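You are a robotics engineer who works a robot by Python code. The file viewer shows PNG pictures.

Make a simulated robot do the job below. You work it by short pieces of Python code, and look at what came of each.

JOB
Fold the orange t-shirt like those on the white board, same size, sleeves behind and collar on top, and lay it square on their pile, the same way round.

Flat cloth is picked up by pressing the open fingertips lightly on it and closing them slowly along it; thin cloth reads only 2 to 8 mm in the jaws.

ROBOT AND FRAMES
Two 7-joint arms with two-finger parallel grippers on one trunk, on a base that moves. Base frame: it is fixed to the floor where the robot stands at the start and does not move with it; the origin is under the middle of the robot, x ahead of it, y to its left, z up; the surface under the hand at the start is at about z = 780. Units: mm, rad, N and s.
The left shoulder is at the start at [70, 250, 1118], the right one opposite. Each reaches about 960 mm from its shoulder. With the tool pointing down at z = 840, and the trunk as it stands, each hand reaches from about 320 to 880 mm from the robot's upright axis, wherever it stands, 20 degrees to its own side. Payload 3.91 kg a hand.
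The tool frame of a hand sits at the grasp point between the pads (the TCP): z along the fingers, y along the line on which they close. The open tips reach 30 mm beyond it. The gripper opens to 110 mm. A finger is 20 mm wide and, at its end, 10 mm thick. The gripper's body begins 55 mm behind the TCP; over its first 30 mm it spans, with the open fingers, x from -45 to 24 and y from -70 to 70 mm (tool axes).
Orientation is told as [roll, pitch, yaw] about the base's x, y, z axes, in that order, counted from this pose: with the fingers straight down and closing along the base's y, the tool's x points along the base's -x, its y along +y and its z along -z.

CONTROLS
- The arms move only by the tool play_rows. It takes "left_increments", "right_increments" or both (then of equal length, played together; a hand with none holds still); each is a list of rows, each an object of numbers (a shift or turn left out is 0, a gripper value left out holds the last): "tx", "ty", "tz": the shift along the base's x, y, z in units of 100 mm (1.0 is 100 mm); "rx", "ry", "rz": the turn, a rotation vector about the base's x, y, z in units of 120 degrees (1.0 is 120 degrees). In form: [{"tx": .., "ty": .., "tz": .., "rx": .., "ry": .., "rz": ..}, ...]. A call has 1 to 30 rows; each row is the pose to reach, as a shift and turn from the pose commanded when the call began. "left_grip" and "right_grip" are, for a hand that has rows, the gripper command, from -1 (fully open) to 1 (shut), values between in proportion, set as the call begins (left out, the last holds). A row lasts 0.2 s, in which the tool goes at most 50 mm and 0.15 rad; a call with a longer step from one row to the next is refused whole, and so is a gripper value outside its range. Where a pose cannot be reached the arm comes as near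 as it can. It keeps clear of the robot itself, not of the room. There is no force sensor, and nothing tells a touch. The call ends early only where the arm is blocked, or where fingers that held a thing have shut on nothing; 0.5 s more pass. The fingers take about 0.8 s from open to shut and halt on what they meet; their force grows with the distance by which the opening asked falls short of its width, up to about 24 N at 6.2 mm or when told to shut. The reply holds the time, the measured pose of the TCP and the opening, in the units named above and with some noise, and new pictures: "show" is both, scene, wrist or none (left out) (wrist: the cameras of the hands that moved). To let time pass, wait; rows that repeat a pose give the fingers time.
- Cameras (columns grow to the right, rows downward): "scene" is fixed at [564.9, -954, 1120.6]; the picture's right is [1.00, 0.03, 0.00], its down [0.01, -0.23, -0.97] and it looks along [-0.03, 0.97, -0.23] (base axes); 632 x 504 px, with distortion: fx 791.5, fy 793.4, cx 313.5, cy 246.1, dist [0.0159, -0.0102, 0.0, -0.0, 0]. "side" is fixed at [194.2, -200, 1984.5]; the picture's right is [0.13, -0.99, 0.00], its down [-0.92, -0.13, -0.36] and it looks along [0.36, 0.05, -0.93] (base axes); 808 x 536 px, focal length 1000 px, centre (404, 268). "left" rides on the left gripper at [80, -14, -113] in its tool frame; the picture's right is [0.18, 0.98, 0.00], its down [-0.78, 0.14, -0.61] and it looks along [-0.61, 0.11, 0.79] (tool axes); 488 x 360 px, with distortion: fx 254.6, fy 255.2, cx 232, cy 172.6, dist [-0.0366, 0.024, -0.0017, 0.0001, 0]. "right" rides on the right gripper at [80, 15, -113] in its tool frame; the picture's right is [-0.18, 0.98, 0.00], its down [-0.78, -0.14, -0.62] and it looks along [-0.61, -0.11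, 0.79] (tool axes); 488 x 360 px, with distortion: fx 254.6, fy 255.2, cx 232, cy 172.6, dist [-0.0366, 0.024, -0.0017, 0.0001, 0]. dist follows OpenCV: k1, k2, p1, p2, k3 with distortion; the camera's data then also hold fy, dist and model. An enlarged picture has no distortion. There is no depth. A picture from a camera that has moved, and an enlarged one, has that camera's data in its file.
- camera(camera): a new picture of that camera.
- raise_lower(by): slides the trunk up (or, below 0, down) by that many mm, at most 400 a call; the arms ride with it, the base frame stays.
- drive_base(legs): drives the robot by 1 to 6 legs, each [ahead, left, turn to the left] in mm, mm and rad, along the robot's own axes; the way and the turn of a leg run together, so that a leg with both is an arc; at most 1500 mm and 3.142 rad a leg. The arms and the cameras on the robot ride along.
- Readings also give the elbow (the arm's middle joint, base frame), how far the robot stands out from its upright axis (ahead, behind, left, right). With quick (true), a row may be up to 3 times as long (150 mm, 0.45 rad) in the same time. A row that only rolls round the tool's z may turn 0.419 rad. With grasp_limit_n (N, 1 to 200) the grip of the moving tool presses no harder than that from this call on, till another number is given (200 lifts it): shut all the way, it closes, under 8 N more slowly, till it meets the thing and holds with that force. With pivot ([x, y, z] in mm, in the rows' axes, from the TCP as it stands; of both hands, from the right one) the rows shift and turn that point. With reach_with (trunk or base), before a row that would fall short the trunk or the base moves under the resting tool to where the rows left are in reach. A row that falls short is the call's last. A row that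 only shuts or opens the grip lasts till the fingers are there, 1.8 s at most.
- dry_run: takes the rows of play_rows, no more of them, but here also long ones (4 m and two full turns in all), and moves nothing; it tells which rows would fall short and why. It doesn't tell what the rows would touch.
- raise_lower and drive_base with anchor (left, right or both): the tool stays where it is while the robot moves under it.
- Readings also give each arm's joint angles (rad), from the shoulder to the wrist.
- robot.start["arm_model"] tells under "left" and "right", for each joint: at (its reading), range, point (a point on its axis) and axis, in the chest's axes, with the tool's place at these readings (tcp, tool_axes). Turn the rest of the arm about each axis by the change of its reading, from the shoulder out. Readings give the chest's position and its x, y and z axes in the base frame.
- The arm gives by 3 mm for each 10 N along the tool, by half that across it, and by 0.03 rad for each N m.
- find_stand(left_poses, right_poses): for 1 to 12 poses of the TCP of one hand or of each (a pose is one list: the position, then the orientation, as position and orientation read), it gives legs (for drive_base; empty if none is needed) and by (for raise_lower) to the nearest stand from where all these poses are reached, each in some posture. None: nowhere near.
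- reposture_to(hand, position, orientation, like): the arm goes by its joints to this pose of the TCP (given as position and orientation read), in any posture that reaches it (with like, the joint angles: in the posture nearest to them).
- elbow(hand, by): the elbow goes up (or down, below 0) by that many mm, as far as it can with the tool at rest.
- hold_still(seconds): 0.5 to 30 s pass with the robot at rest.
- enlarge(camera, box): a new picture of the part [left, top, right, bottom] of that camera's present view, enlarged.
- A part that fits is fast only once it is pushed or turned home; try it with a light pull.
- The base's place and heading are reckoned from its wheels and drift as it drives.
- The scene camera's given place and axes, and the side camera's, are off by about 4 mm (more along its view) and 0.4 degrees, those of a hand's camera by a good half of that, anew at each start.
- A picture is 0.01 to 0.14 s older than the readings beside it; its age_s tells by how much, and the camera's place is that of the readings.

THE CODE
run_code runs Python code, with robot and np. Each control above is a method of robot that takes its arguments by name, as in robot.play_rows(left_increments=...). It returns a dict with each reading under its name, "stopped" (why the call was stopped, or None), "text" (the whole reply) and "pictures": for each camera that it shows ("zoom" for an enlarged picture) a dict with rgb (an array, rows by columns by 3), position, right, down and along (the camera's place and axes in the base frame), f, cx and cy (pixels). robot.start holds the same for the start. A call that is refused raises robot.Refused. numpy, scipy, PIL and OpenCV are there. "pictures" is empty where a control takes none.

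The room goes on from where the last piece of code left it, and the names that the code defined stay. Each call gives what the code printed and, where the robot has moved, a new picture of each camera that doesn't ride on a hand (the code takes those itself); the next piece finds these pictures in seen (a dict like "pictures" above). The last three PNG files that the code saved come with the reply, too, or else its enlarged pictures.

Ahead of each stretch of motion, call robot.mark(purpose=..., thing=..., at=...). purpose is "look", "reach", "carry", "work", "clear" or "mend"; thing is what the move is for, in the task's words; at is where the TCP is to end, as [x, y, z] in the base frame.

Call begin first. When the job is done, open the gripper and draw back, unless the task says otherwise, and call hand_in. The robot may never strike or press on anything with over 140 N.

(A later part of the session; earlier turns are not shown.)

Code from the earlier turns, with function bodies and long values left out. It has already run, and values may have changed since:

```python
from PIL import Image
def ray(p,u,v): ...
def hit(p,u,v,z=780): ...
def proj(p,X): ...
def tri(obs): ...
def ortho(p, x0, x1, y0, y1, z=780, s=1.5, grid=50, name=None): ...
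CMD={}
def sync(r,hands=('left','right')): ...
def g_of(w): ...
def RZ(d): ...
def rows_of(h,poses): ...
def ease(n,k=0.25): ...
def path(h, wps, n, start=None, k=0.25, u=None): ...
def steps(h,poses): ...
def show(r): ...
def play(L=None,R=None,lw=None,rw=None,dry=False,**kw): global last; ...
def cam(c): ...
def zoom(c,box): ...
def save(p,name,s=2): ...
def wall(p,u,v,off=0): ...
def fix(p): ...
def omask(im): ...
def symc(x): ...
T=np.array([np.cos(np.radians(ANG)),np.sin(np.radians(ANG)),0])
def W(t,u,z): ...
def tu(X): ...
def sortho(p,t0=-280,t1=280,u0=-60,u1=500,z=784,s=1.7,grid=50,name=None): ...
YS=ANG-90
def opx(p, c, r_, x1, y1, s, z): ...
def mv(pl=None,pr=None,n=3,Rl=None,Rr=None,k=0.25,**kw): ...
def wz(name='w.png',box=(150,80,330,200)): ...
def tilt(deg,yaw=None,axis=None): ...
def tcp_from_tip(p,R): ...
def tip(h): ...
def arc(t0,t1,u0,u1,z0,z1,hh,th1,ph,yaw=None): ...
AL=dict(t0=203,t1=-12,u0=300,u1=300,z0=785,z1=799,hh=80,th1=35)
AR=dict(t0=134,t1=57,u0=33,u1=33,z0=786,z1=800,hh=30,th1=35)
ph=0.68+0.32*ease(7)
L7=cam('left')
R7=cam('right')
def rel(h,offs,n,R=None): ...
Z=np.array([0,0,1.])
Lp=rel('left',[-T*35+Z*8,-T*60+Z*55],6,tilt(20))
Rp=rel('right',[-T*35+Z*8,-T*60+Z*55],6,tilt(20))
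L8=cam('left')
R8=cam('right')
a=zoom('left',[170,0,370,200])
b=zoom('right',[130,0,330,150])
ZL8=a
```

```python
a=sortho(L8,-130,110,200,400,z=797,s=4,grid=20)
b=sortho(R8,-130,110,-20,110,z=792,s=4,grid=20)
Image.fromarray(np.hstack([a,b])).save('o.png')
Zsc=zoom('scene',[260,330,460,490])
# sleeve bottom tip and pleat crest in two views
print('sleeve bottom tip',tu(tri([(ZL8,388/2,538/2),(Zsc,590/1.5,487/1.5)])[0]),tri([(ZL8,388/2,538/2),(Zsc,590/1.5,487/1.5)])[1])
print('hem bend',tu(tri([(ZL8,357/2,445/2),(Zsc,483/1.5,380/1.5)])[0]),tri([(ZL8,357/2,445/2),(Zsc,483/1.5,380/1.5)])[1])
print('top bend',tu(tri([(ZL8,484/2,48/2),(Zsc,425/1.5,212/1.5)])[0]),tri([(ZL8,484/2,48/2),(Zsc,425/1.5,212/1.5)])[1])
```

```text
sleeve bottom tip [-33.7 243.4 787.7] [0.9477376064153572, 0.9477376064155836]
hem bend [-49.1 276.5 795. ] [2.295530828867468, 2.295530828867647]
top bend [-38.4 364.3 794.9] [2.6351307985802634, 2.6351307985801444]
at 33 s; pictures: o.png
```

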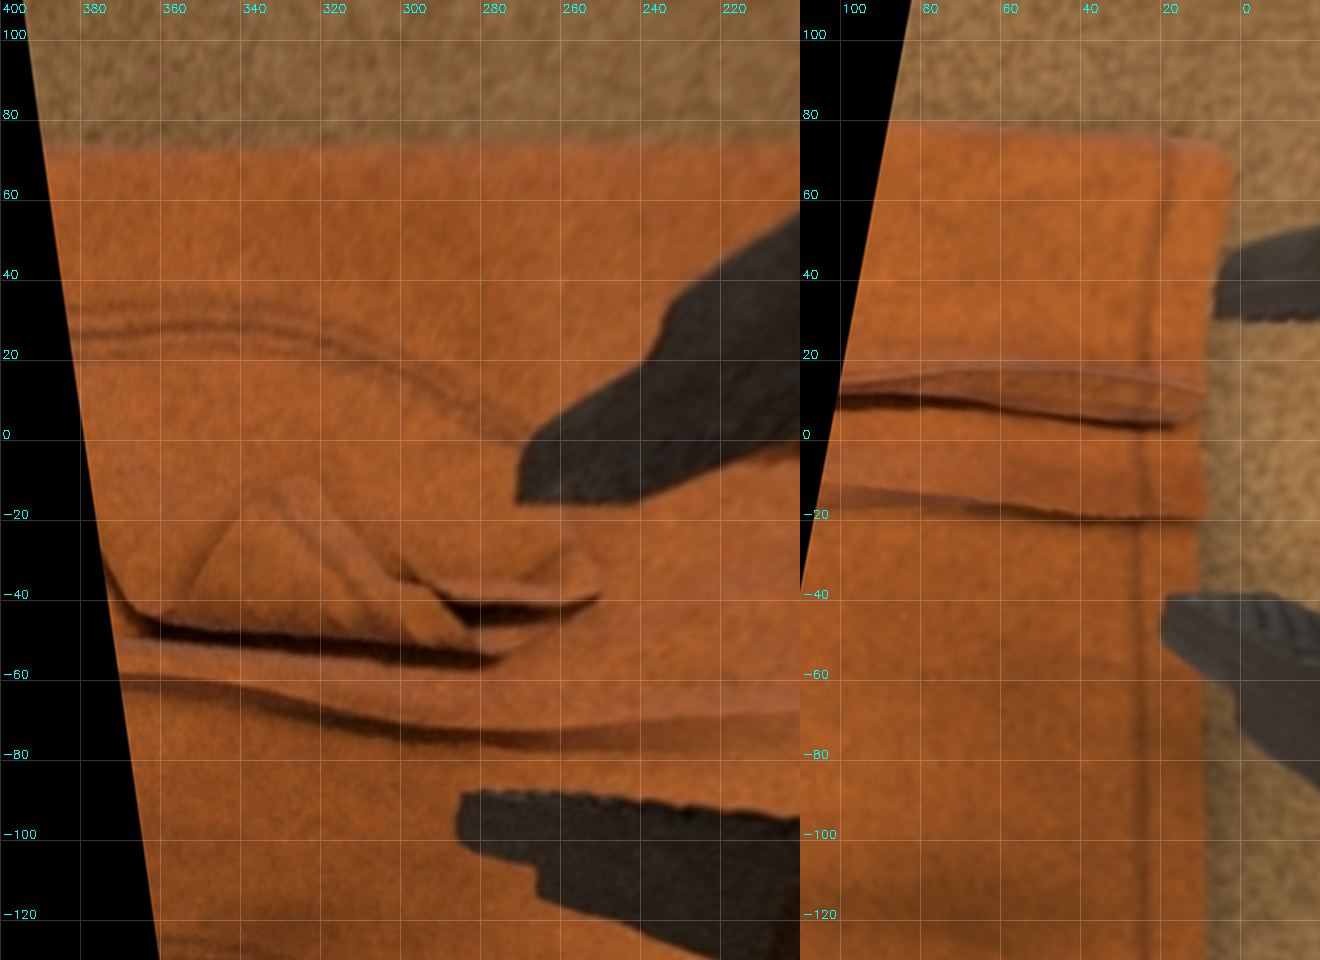

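```python
robot.mark(purpose='mend',thing='orange t-shirt, brush the folded-back sleeve end flat',at=W(-62,328,824).tolist())
Lp=path('left',[(W(0,324,856),RZ(YS)),(W(14,328,821.5),RZ(YS))],8)
Rp=path('right',[(W(-148,33,860),RZ(YS))],8)
play(L=Lp,R=Rp,dry=True)
r=play(L=Lp,R=Rp,lw=13,rw=38)
a=zoom('left',[130,20,350,180])
Lp=path('left',[(W(-38,328,821.5),RZ(YS)),(W(-66,328,824),RZ(YS))],8)
r=play(L=Lp)
b=zoom('left',[130,20,350,180])
Image.fromarray(np.hstack([a['rgb'],b['rgb']])).save('w.png')
save(zoom('scene',[260,330,460,490]),'z.png',1.5)
```

```text
{'left': (np.float64(21.5), 0.072), 'right': (np.float64(18.0), 0.054)}
every row is in reach
t 35.5 stopped None
  left [638.7, -184.1, 821.6] [  0.1   0.  -76.3] w 13.0 cmd [ 639.  -184.4  821.5] elb [443.9, 126.1, 1086.1] q [1.485, 0.597, -1.724, 1.716, 1.464, -1.379, -0.257]
  right [552.2, -509.2, 859.9] [  0.1   0.  -76.3] w 37.8 cmd [ 552.  -509.6  860. ] elb [448.1, -863.9, 1091.8] q [1.487, 0.822, -1.662, 2.103, 1.436, -1.468, 2.683]
t 37.5 stopped None
  left [561.5, -203.2, 823.9] [  0.2   0.  -76.2] w 13.0 cmd [ 561.3 -203.5  824. ] elb [434.1, 138.9, 1086.1] q [1.485, 0.639, -1.744, 1.958, 1.414, -1.389, -0.049]
  right [552.6, -509.2, 859.9] [  0.1   0.  -76.3] w 37.8 cmd [ 552.  -509.6  860. ] elb [448.1, -863.9, 1091.8] q [1.487, 0.822, -1.662, 2.103, 1.438, -1.468, 2.681]
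at 37 s; pictures: scene, side, w.png, z.png
```

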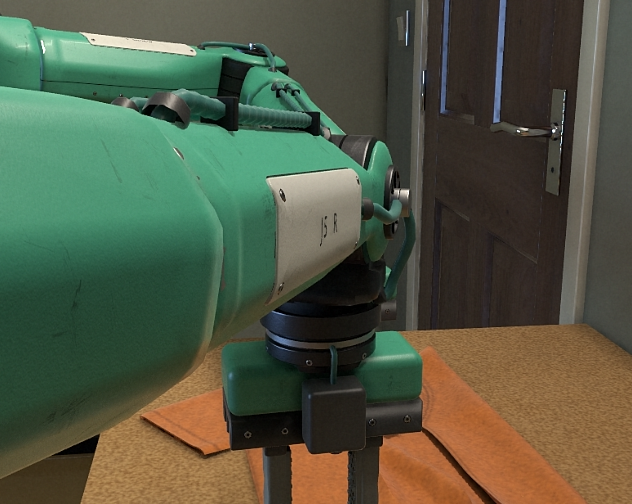

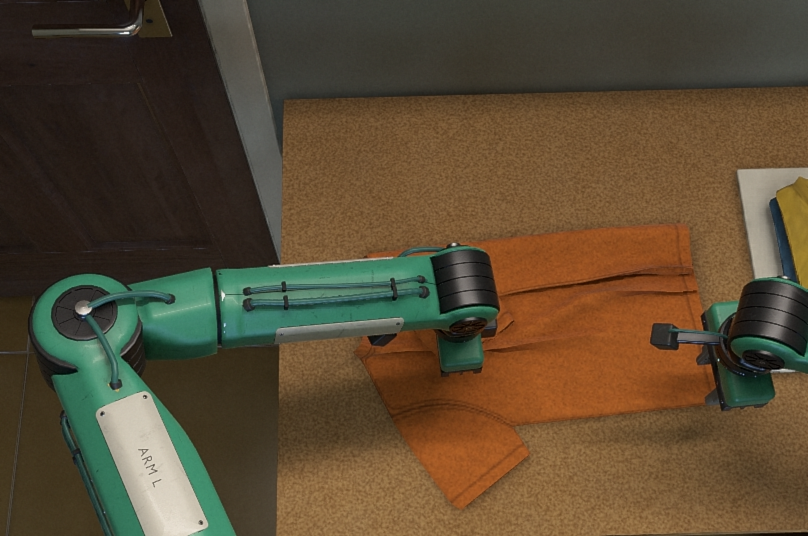

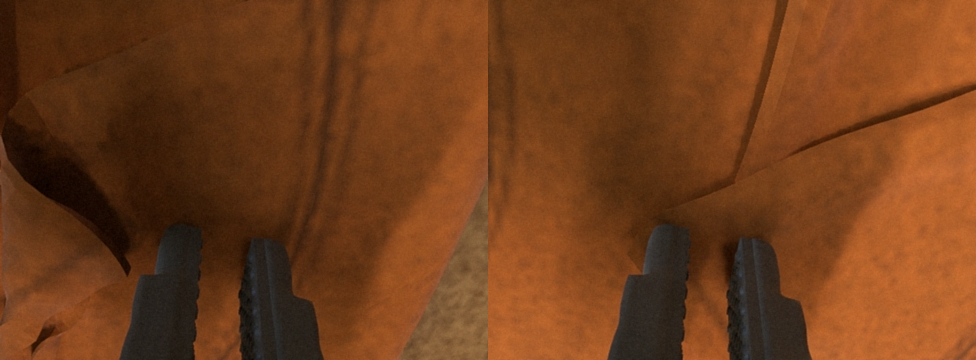

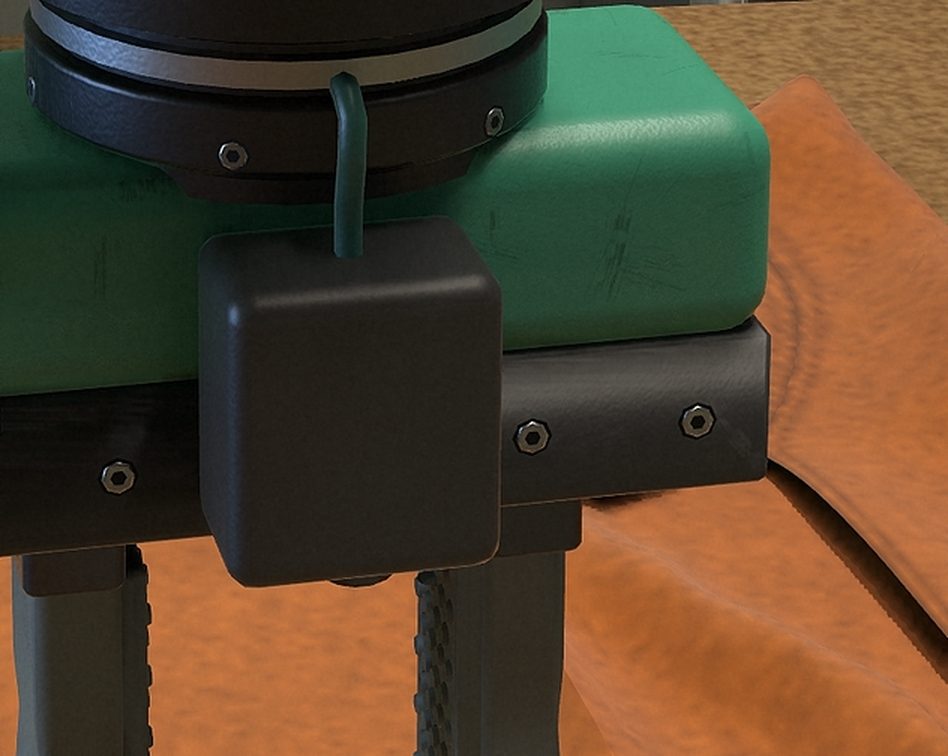

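```python
robot.mark(purpose='reach',thing='orange t-shirt, near sleeve tip and near hem corner',at=W(-243,336,814).tolist())
Lp=path('left',[(W(-110,330,856),RZ(YS)),(W(-243,336,840),RZ(YS))],8)
Rp=path('right',[(W(-151,33,840),RZ(YS))],8)
play(L=Lp,R=Rp,dry=True)
r=play(L=Lp,R=Rp,lw=38)
L9=cam('left');R9=cam('right')
a=sortho(L9,-320,-100,240,420,s=3,grid=20);b=sortho(R9,-240,-20,-60,120,s=3,grid=20)
Image.fromarray(np.hstack([a,b])).save('o2.png')
Image.fromarray(np.hstack([L9['rgb'],R9['rgb']])).save('w.png')
sortho(fix(cam('side')),z=787,name='o.png')
```

```text
{'left': (np.float64(30.1), 0.0), 'right': (np.float64(3.1), 0.0)}
every row is in reach
t 39.5 stopped None
  left [386.8, -237.8, 839.7] [  0.3   0.  -76.3] w 38.1 cmd [ 387.5 -238.   840. ] elb [444.1, 124.0, 1079.0] q [1.471, 0.592, -1.785, 2.419, 1.304, -1.459, 0.463]
  right [549.4, -510.3, 840.4] [  0.1   0.  -76.3] w 37.8 cmd [ 549.1 -510.3  840. ] elb [447.1, -864.0, 1081.9] q [1.456, 0.822, -1.679, 2.101, 1.398, -1.443, 2.686]
at 39 s; pictures: scene, side, o2.png, w.png, o.png
```

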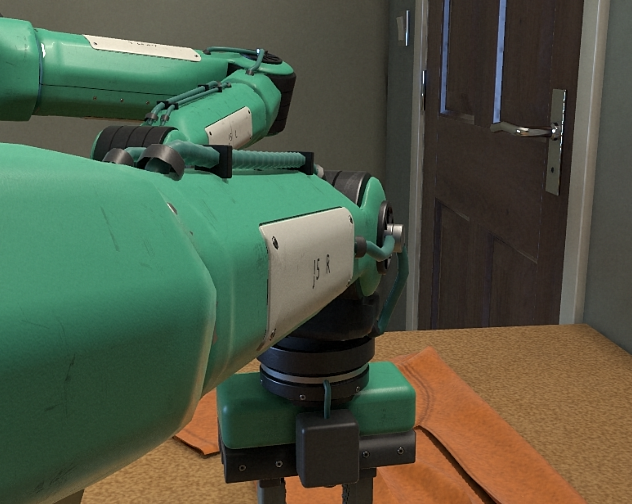

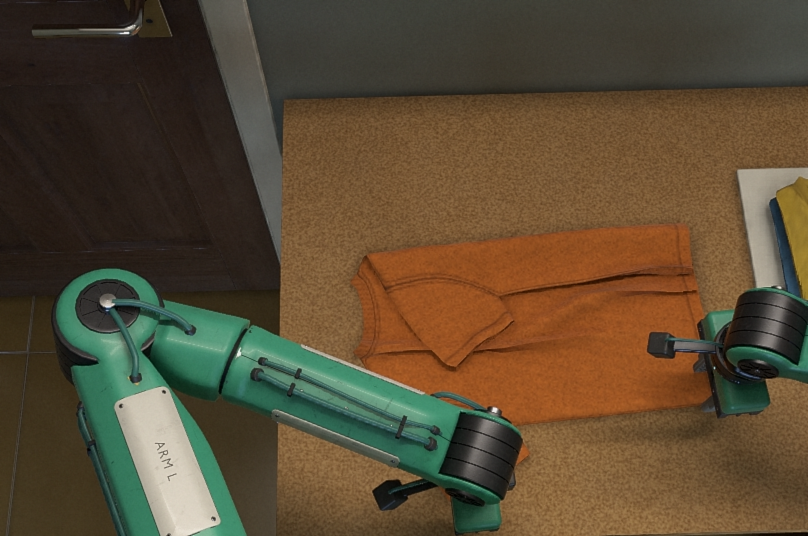

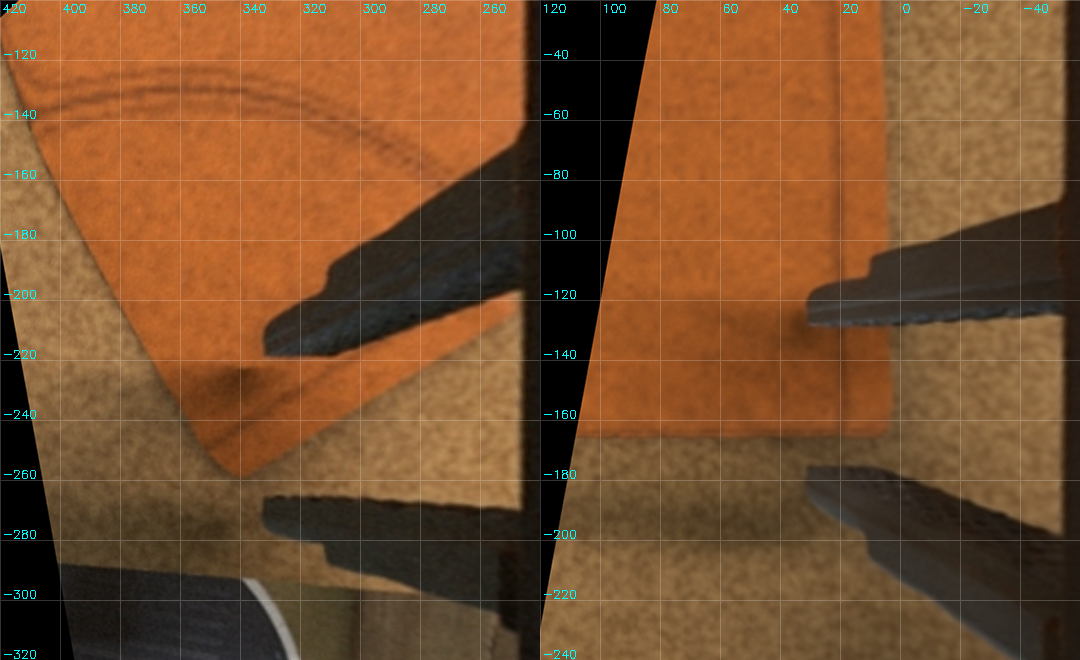

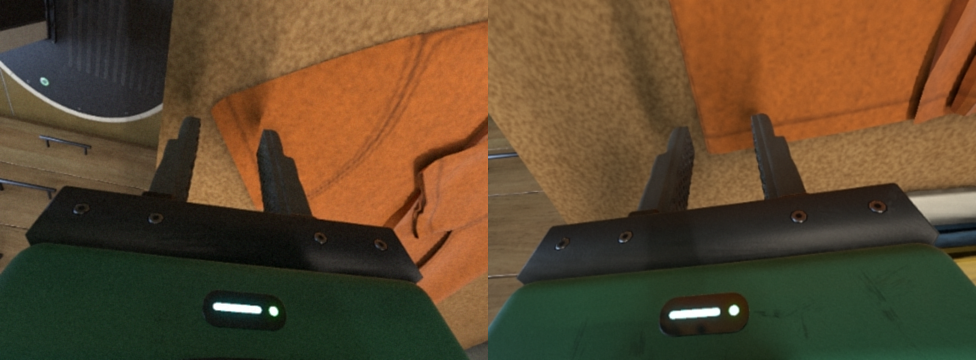

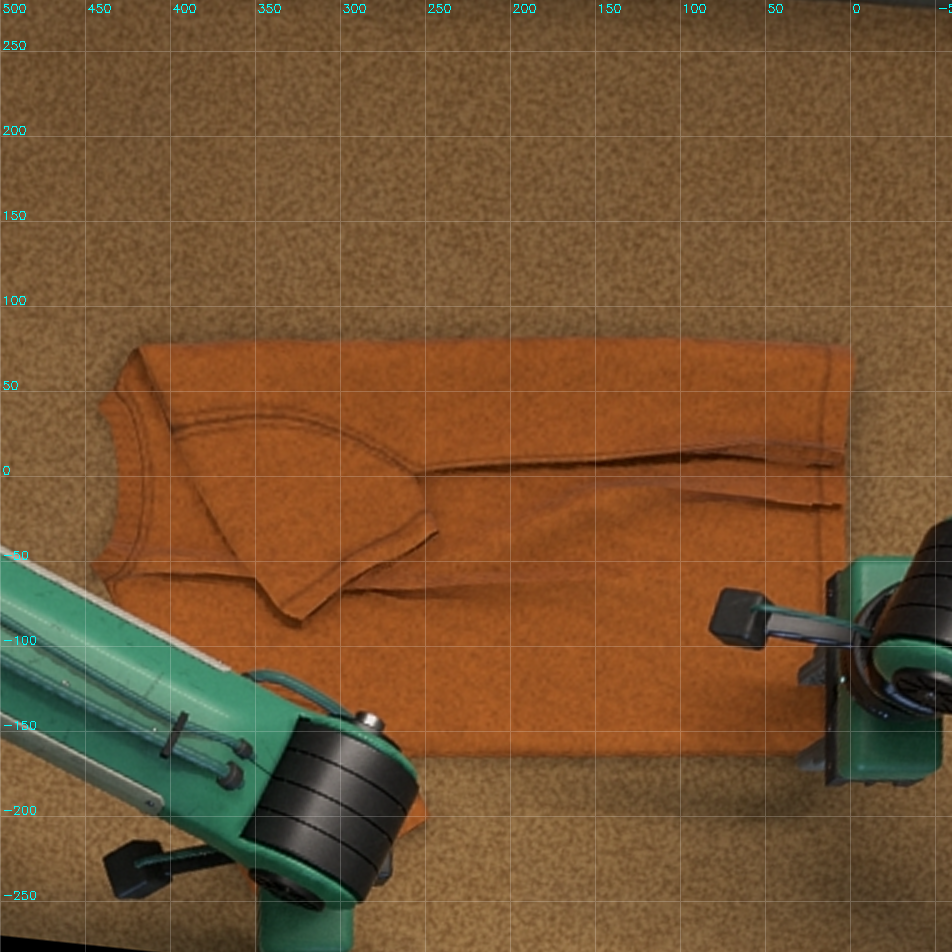

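```python
r=robot.elbow(hand='right',by=50);show(r)
r=mv(W(-245,338,813),W(-152,31,813.5),n=4)
wz()
```

```text
t 40.5 stopped None
  left [387.1, -238.1, 840.7] [  0.2   0.  -76.3] w 38.1 cmd [ 387.5 -238.   840. ] elb [444.1, 124.1, 1078.1] q [1.477, 0.592, -1.78, 2.421, 1.314, -1.461, 0.461]
  right [549.5, -509.8, 839.7] [  0.1   0.  -76.4] w 37.8 cmd [ 549.1 -510.3  840. ] elb [456.0, -854.1, 1136.0] q [1.665, 0.789, -1.925, 2.103, 1.477, -1.29, 2.709]
t 41.6 stopped None
  left [384.9, -236.6, 814.3] [  0.4   0.  -76.2] w 38.4 cmd [ 385.1 -236.5  813. ] elb [442.1, 123.8, 1062.1] q [1.424, 0.592, -1.829, 2.403, 1.225, -1.442, 0.463]
  right [549.2, -511.6, 815.2] [  0.3  -0.1 -76.4] w 37.5 cmd [ 548.6 -512.5  813.5] elb [459.0, -852.1, 1125.9] q [1.627, 0.78, -1.957, 2.086, 1.422, -1.248, 2.716]
at 42 s; pictures: scene, side, w.png
```

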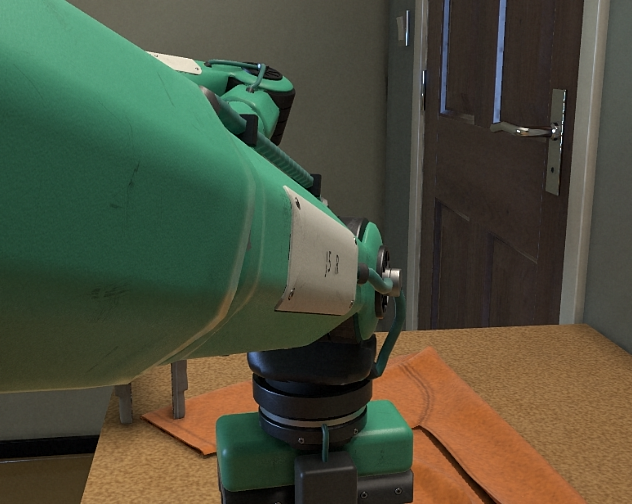

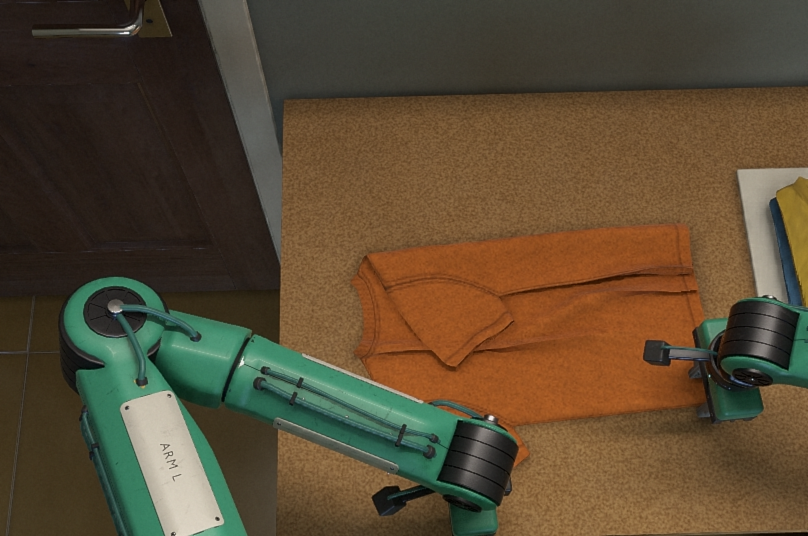

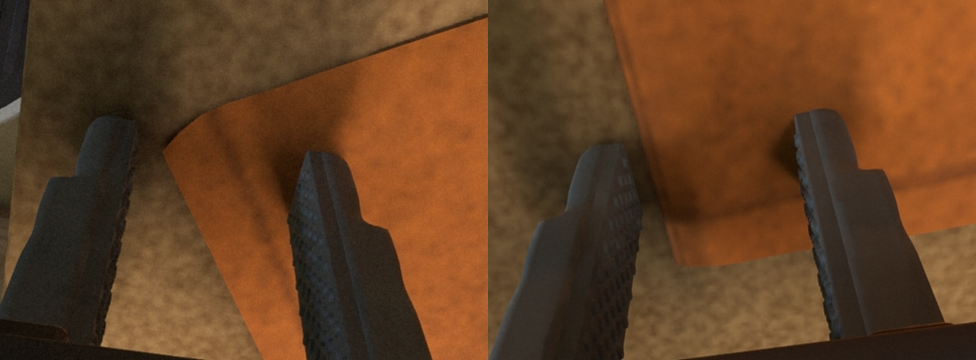

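```python
r=mv(W(-245,338,812.5),W(-152,31,813.5),n=1,lw=0,rw=0,grasp_limit_n=7)
wz()
sortho(fix(cam('side')),z=787,name='o.png')
```

```text
t 45.1 stopped None
  left [385.4, -236.9, 814.3] [  0.3   0.  -76.2] w 2.8 cmd [ 385.1 -236.5  812.5] elb [440.9, 124.0, 1060.9] q [1.422, 0.592, -1.827, 2.402, 1.225, -1.442, 0.459]
  right [549.4, -511.2, 815.4] [  0.2  -0.1 -76.4] w 4.0 cmd [ 548.6 -512.5  813.5] elb [458.8, -851.0, 1126.0] q [1.625, 0.778, -1.953, 2.084, 1.422, -1.251, 2.716]
at 45 s; pictures: scene, side, w.png, o.png
```

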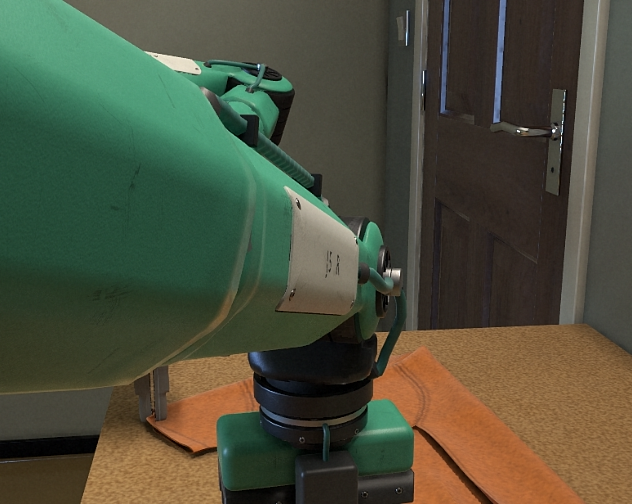

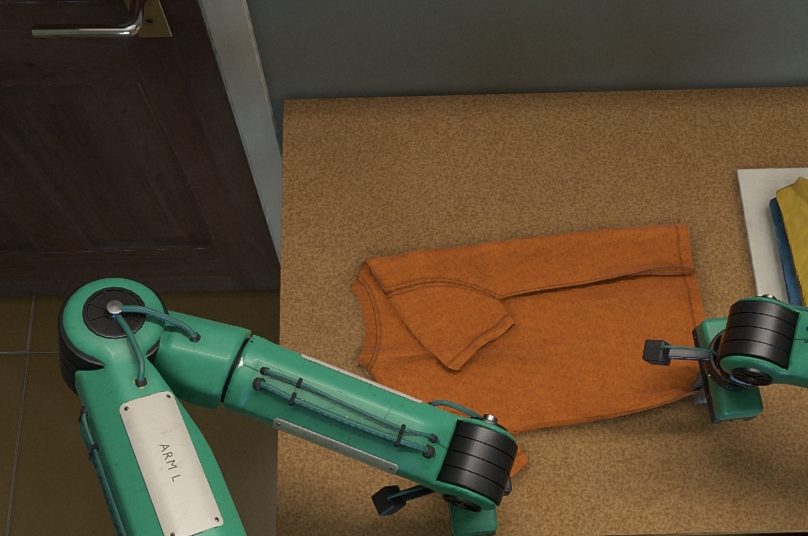

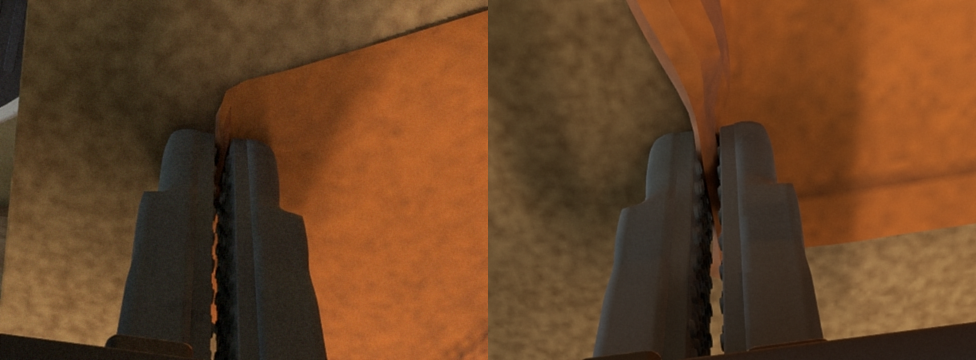

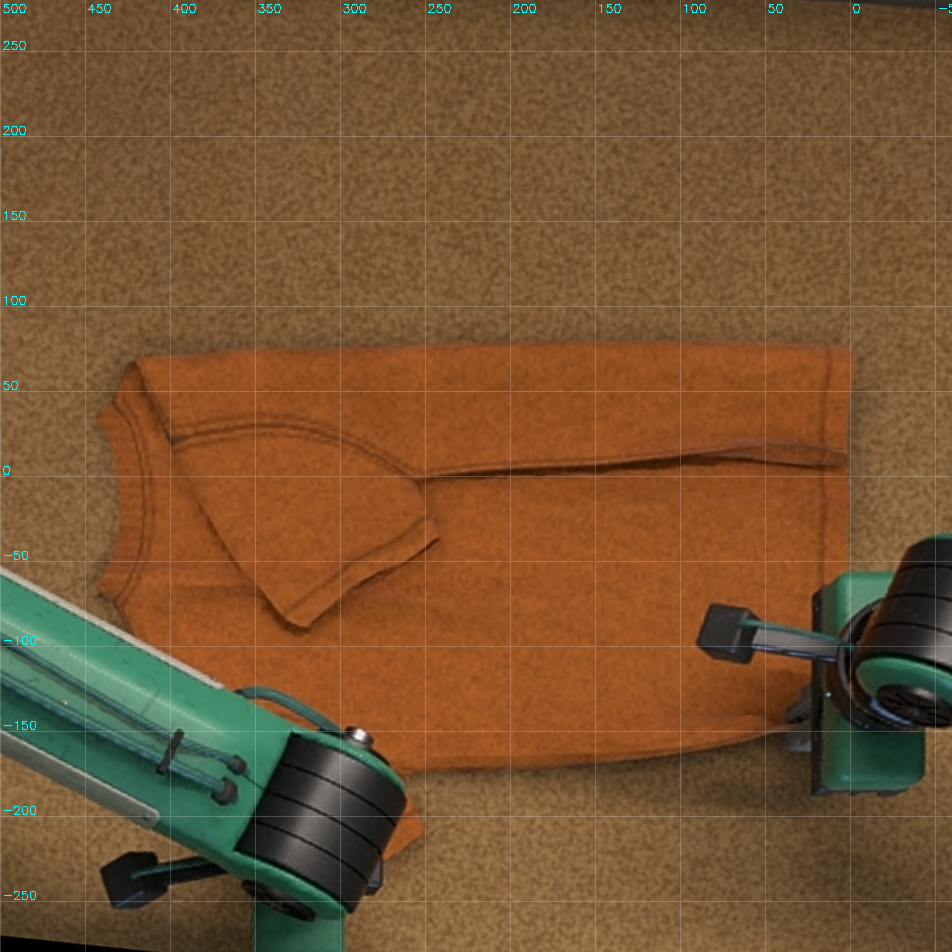

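```python
AL=dict(t0=-245,t1=31,u0=338,u1=337,z0=784,z1=798,hh=108,th1=0)
AR=dict(t0=-152,t1=-55,u0=31,u1=31,z0=785,z1=794,hh=36,th1=0)
ph=ease(18,k=0.2)
Lp=arc(**AL,ph=ph);Rp=arc(**AR,ph=ph)
play(L=Lp,R=Rp,dry=True)
robot.mark(purpose='work',thing='orange t-shirt, fold the near side and sleeve onto the back',at=Lp[-1][0].tolist())
r=play(L=Lp,R=Rp,lw=0,rw=0,grasp_limit_n=200)
L10=cam('left');R10=cam('right')
Image.fromarray(np.hstack([L10['rgb'],R10['rgb']])).save('w.png')
sortho(fix(cam('side')),z=787,name='o.png')
a=sortho(L10,-140,110,240,440,z=787,s=3,grid=20);b=sortho(R10,-140,110,-40,140,z=787,s=3,grid=20)
Image.fromarray(np.hstack([a,b])).save('o2.png')
```

```text
{'left': (np.float64(26.0), 0.0), 'right': (np.float64(9.2), 0.0)}
every row is in reach
t 49.1 stopped None
  left [653.4, -171.2, 828.4] [  0.1   0.  -76.2] w 2.5 cmd [ 653.4 -171.7  828. ] elb [442.0, 128.9, 1088.0] q [1.492, 0.606, -1.71, 1.676, 1.482, -1.393, -0.307]
  right [643.1, -488.9, 824.4] [  0.1   0.  -76.4] w 3.7 cmd [ 642.8 -489.3  824. ] elb [487.9, -810.1, 1127.0] q [1.618, 0.653, -1.899, 1.784, 1.539, -1.269, 2.524]
at 49 s; pictures: scene, side, w.png, o.png, o2.png
```

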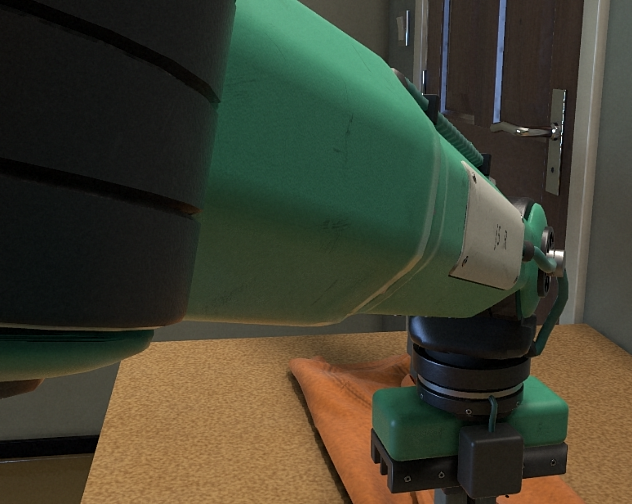

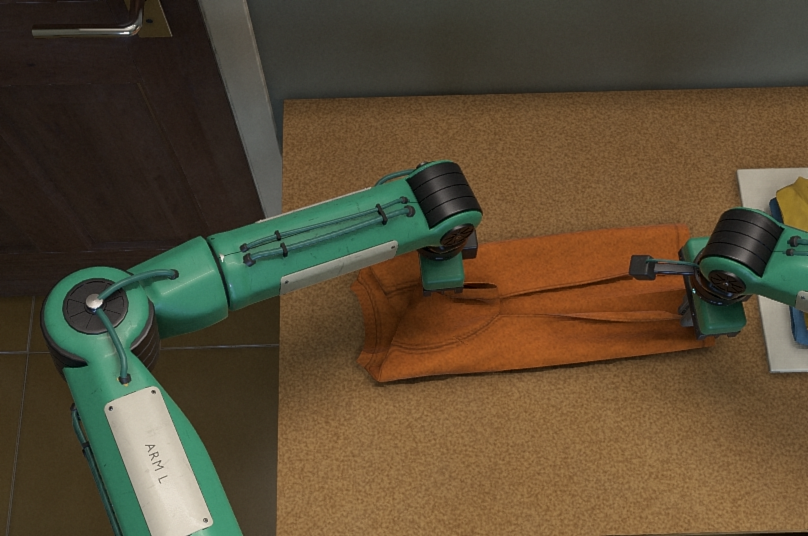

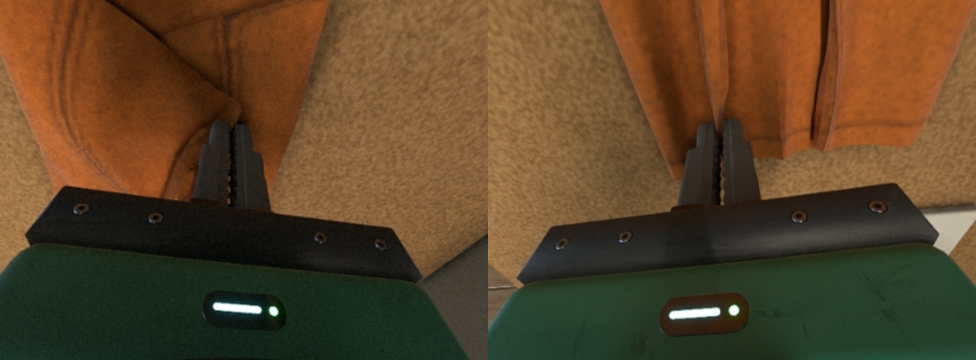

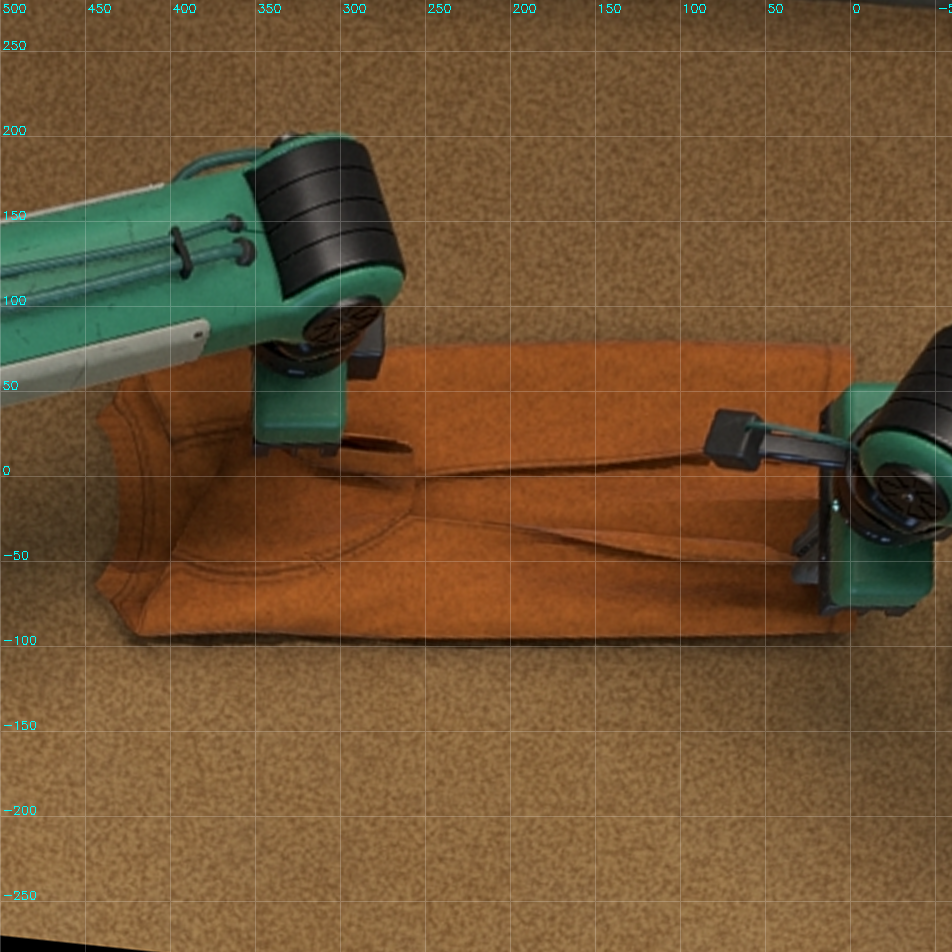

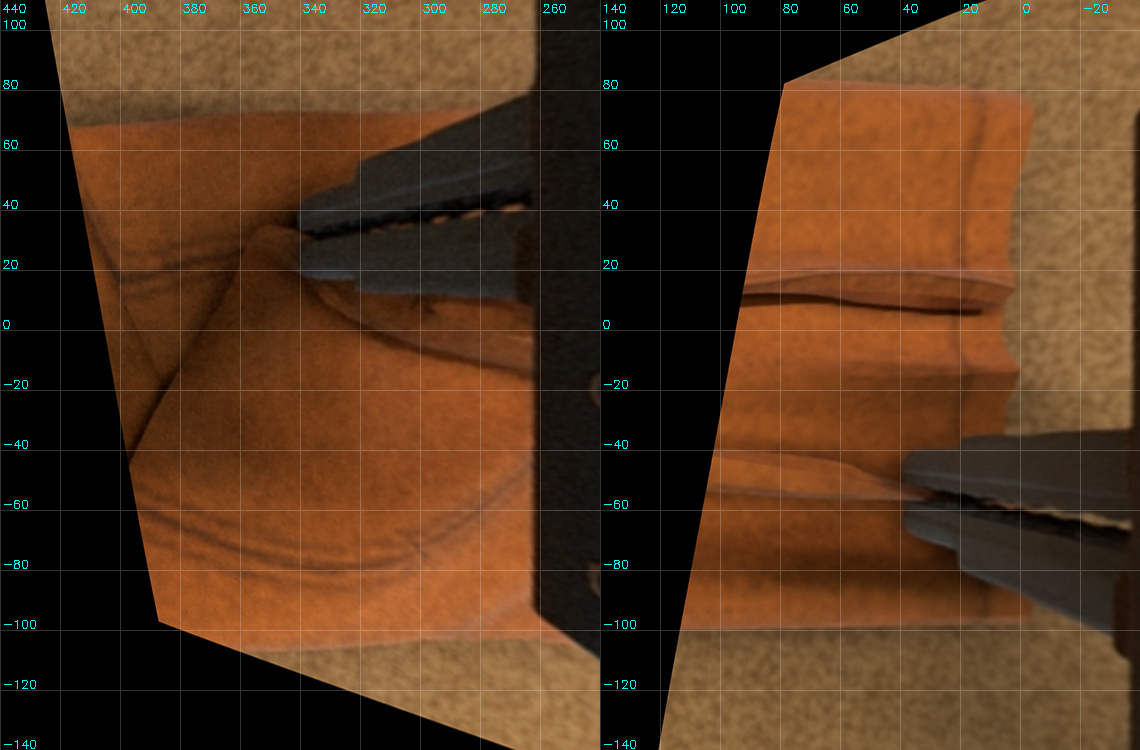

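```python
save(zoom('scene',[270,330,470,490]),'z.png',1.5)
save(zoom('side',[340,240,580,400]),'z2.png',1.4)
a=zoom('left',[0,0,300,220]);b=zoom('right',[130,20,370,190])
Image.fromarray(np.hstack([a['rgb'],b['rgb']])).resize((1464,540),Image.LANCZOS).save('w.png')
```

```text
at 49 s; pictures: z.png, z2.png, w.png
```

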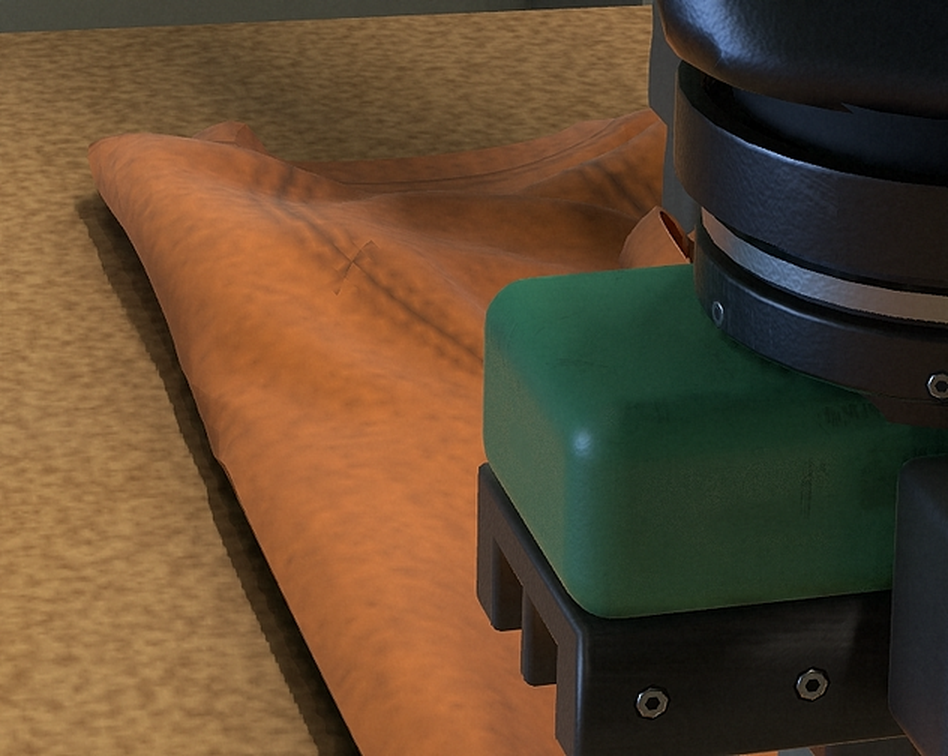

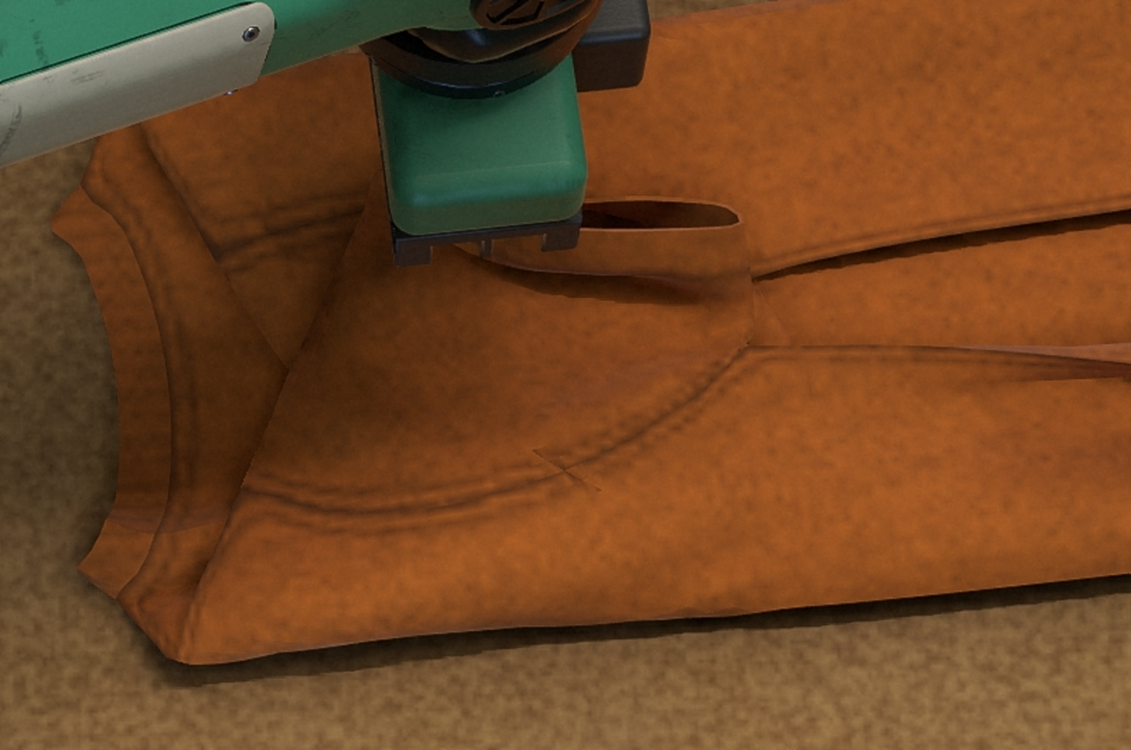

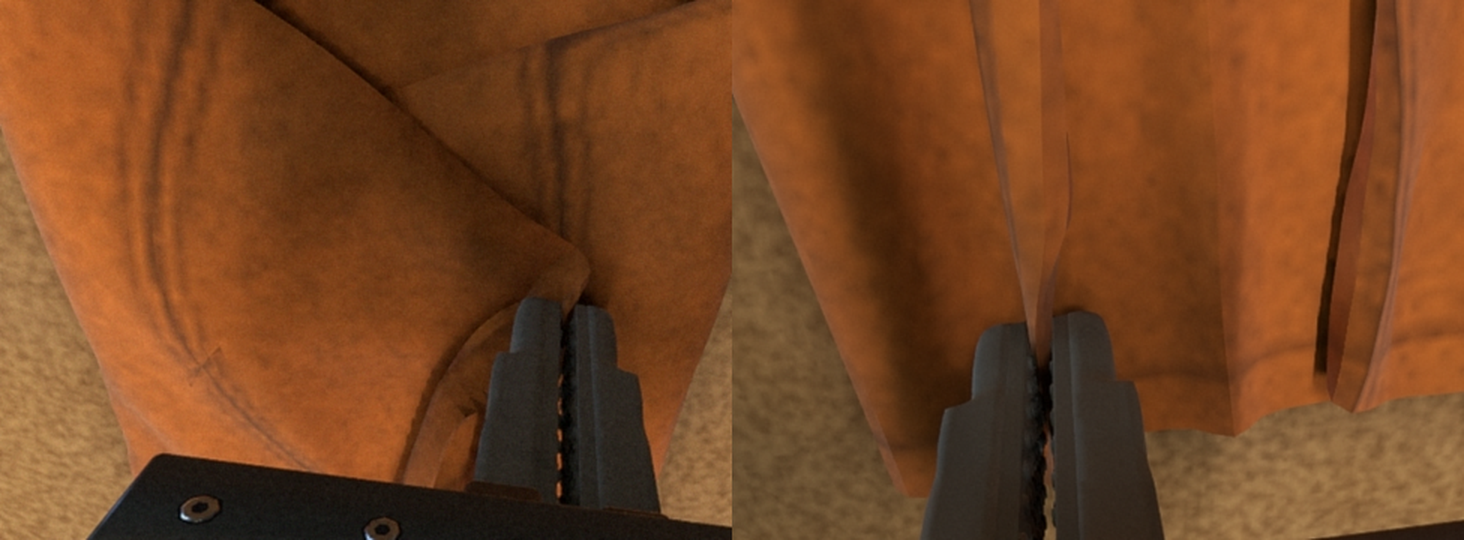

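```python
zs=fix(zoom('side',[340,240,580,400]));zl=zoom('left',[0,0,300,220])
X,e=tri([(zs,567/1.4,470/1.4),(zl,205/1.5,365/1.5)]);print('seam mark',tu(X),e)
robot.mark(purpose='mend',thing='orange t-shirt, ease the near fold out to the right width',at=W(18,337,829).tolist())
Lp=path('left',[(W(18,337,850),RZ(YS)),(W(-2,337,856),RZ(YS))],6)
Rp=path('right',[(W(-60,31,831),RZ(YS)),(W(-70,31,832),RZ(YS))],6)
r=play(L=Lp,R=Rp)
save(zoom('scene',[270,330,470,490]),'z.png',1.5)
sortho(fix(cam('side')),-150,150,z=787,s=2.2,name='o.png')
Image.fromarray(np.hstack([cam('left')['rgb'],cam('right')['rgb']])).save('w.png')
```

```text
seam mark [-59.1 315.3 808.1] [1.629542944452203, 1.629542944452342]
t 50.6 stopped None
  left [621.4, -178.9, 856.4] [  0.1   0.  -76.2] w 2.2 cmd [ 621.3 -179.5  856. ] elb [434.9, 140.1, 1099.0] q [1.522, 0.641, -1.686, 1.799, 1.494, -1.436, -0.223]
  right [628.2, -492.7, 831.8] [  0.1   0.  -76.4] w 3.7 cmd [ 628.3 -492.9  832. ] elb [482.2, -819.2, 1130.1] q [1.63, 0.681, -1.894, 1.841, 1.532, -1.279, 2.553]
at 51 s; pictures: scene, side, z.png, o.png, w.png
```

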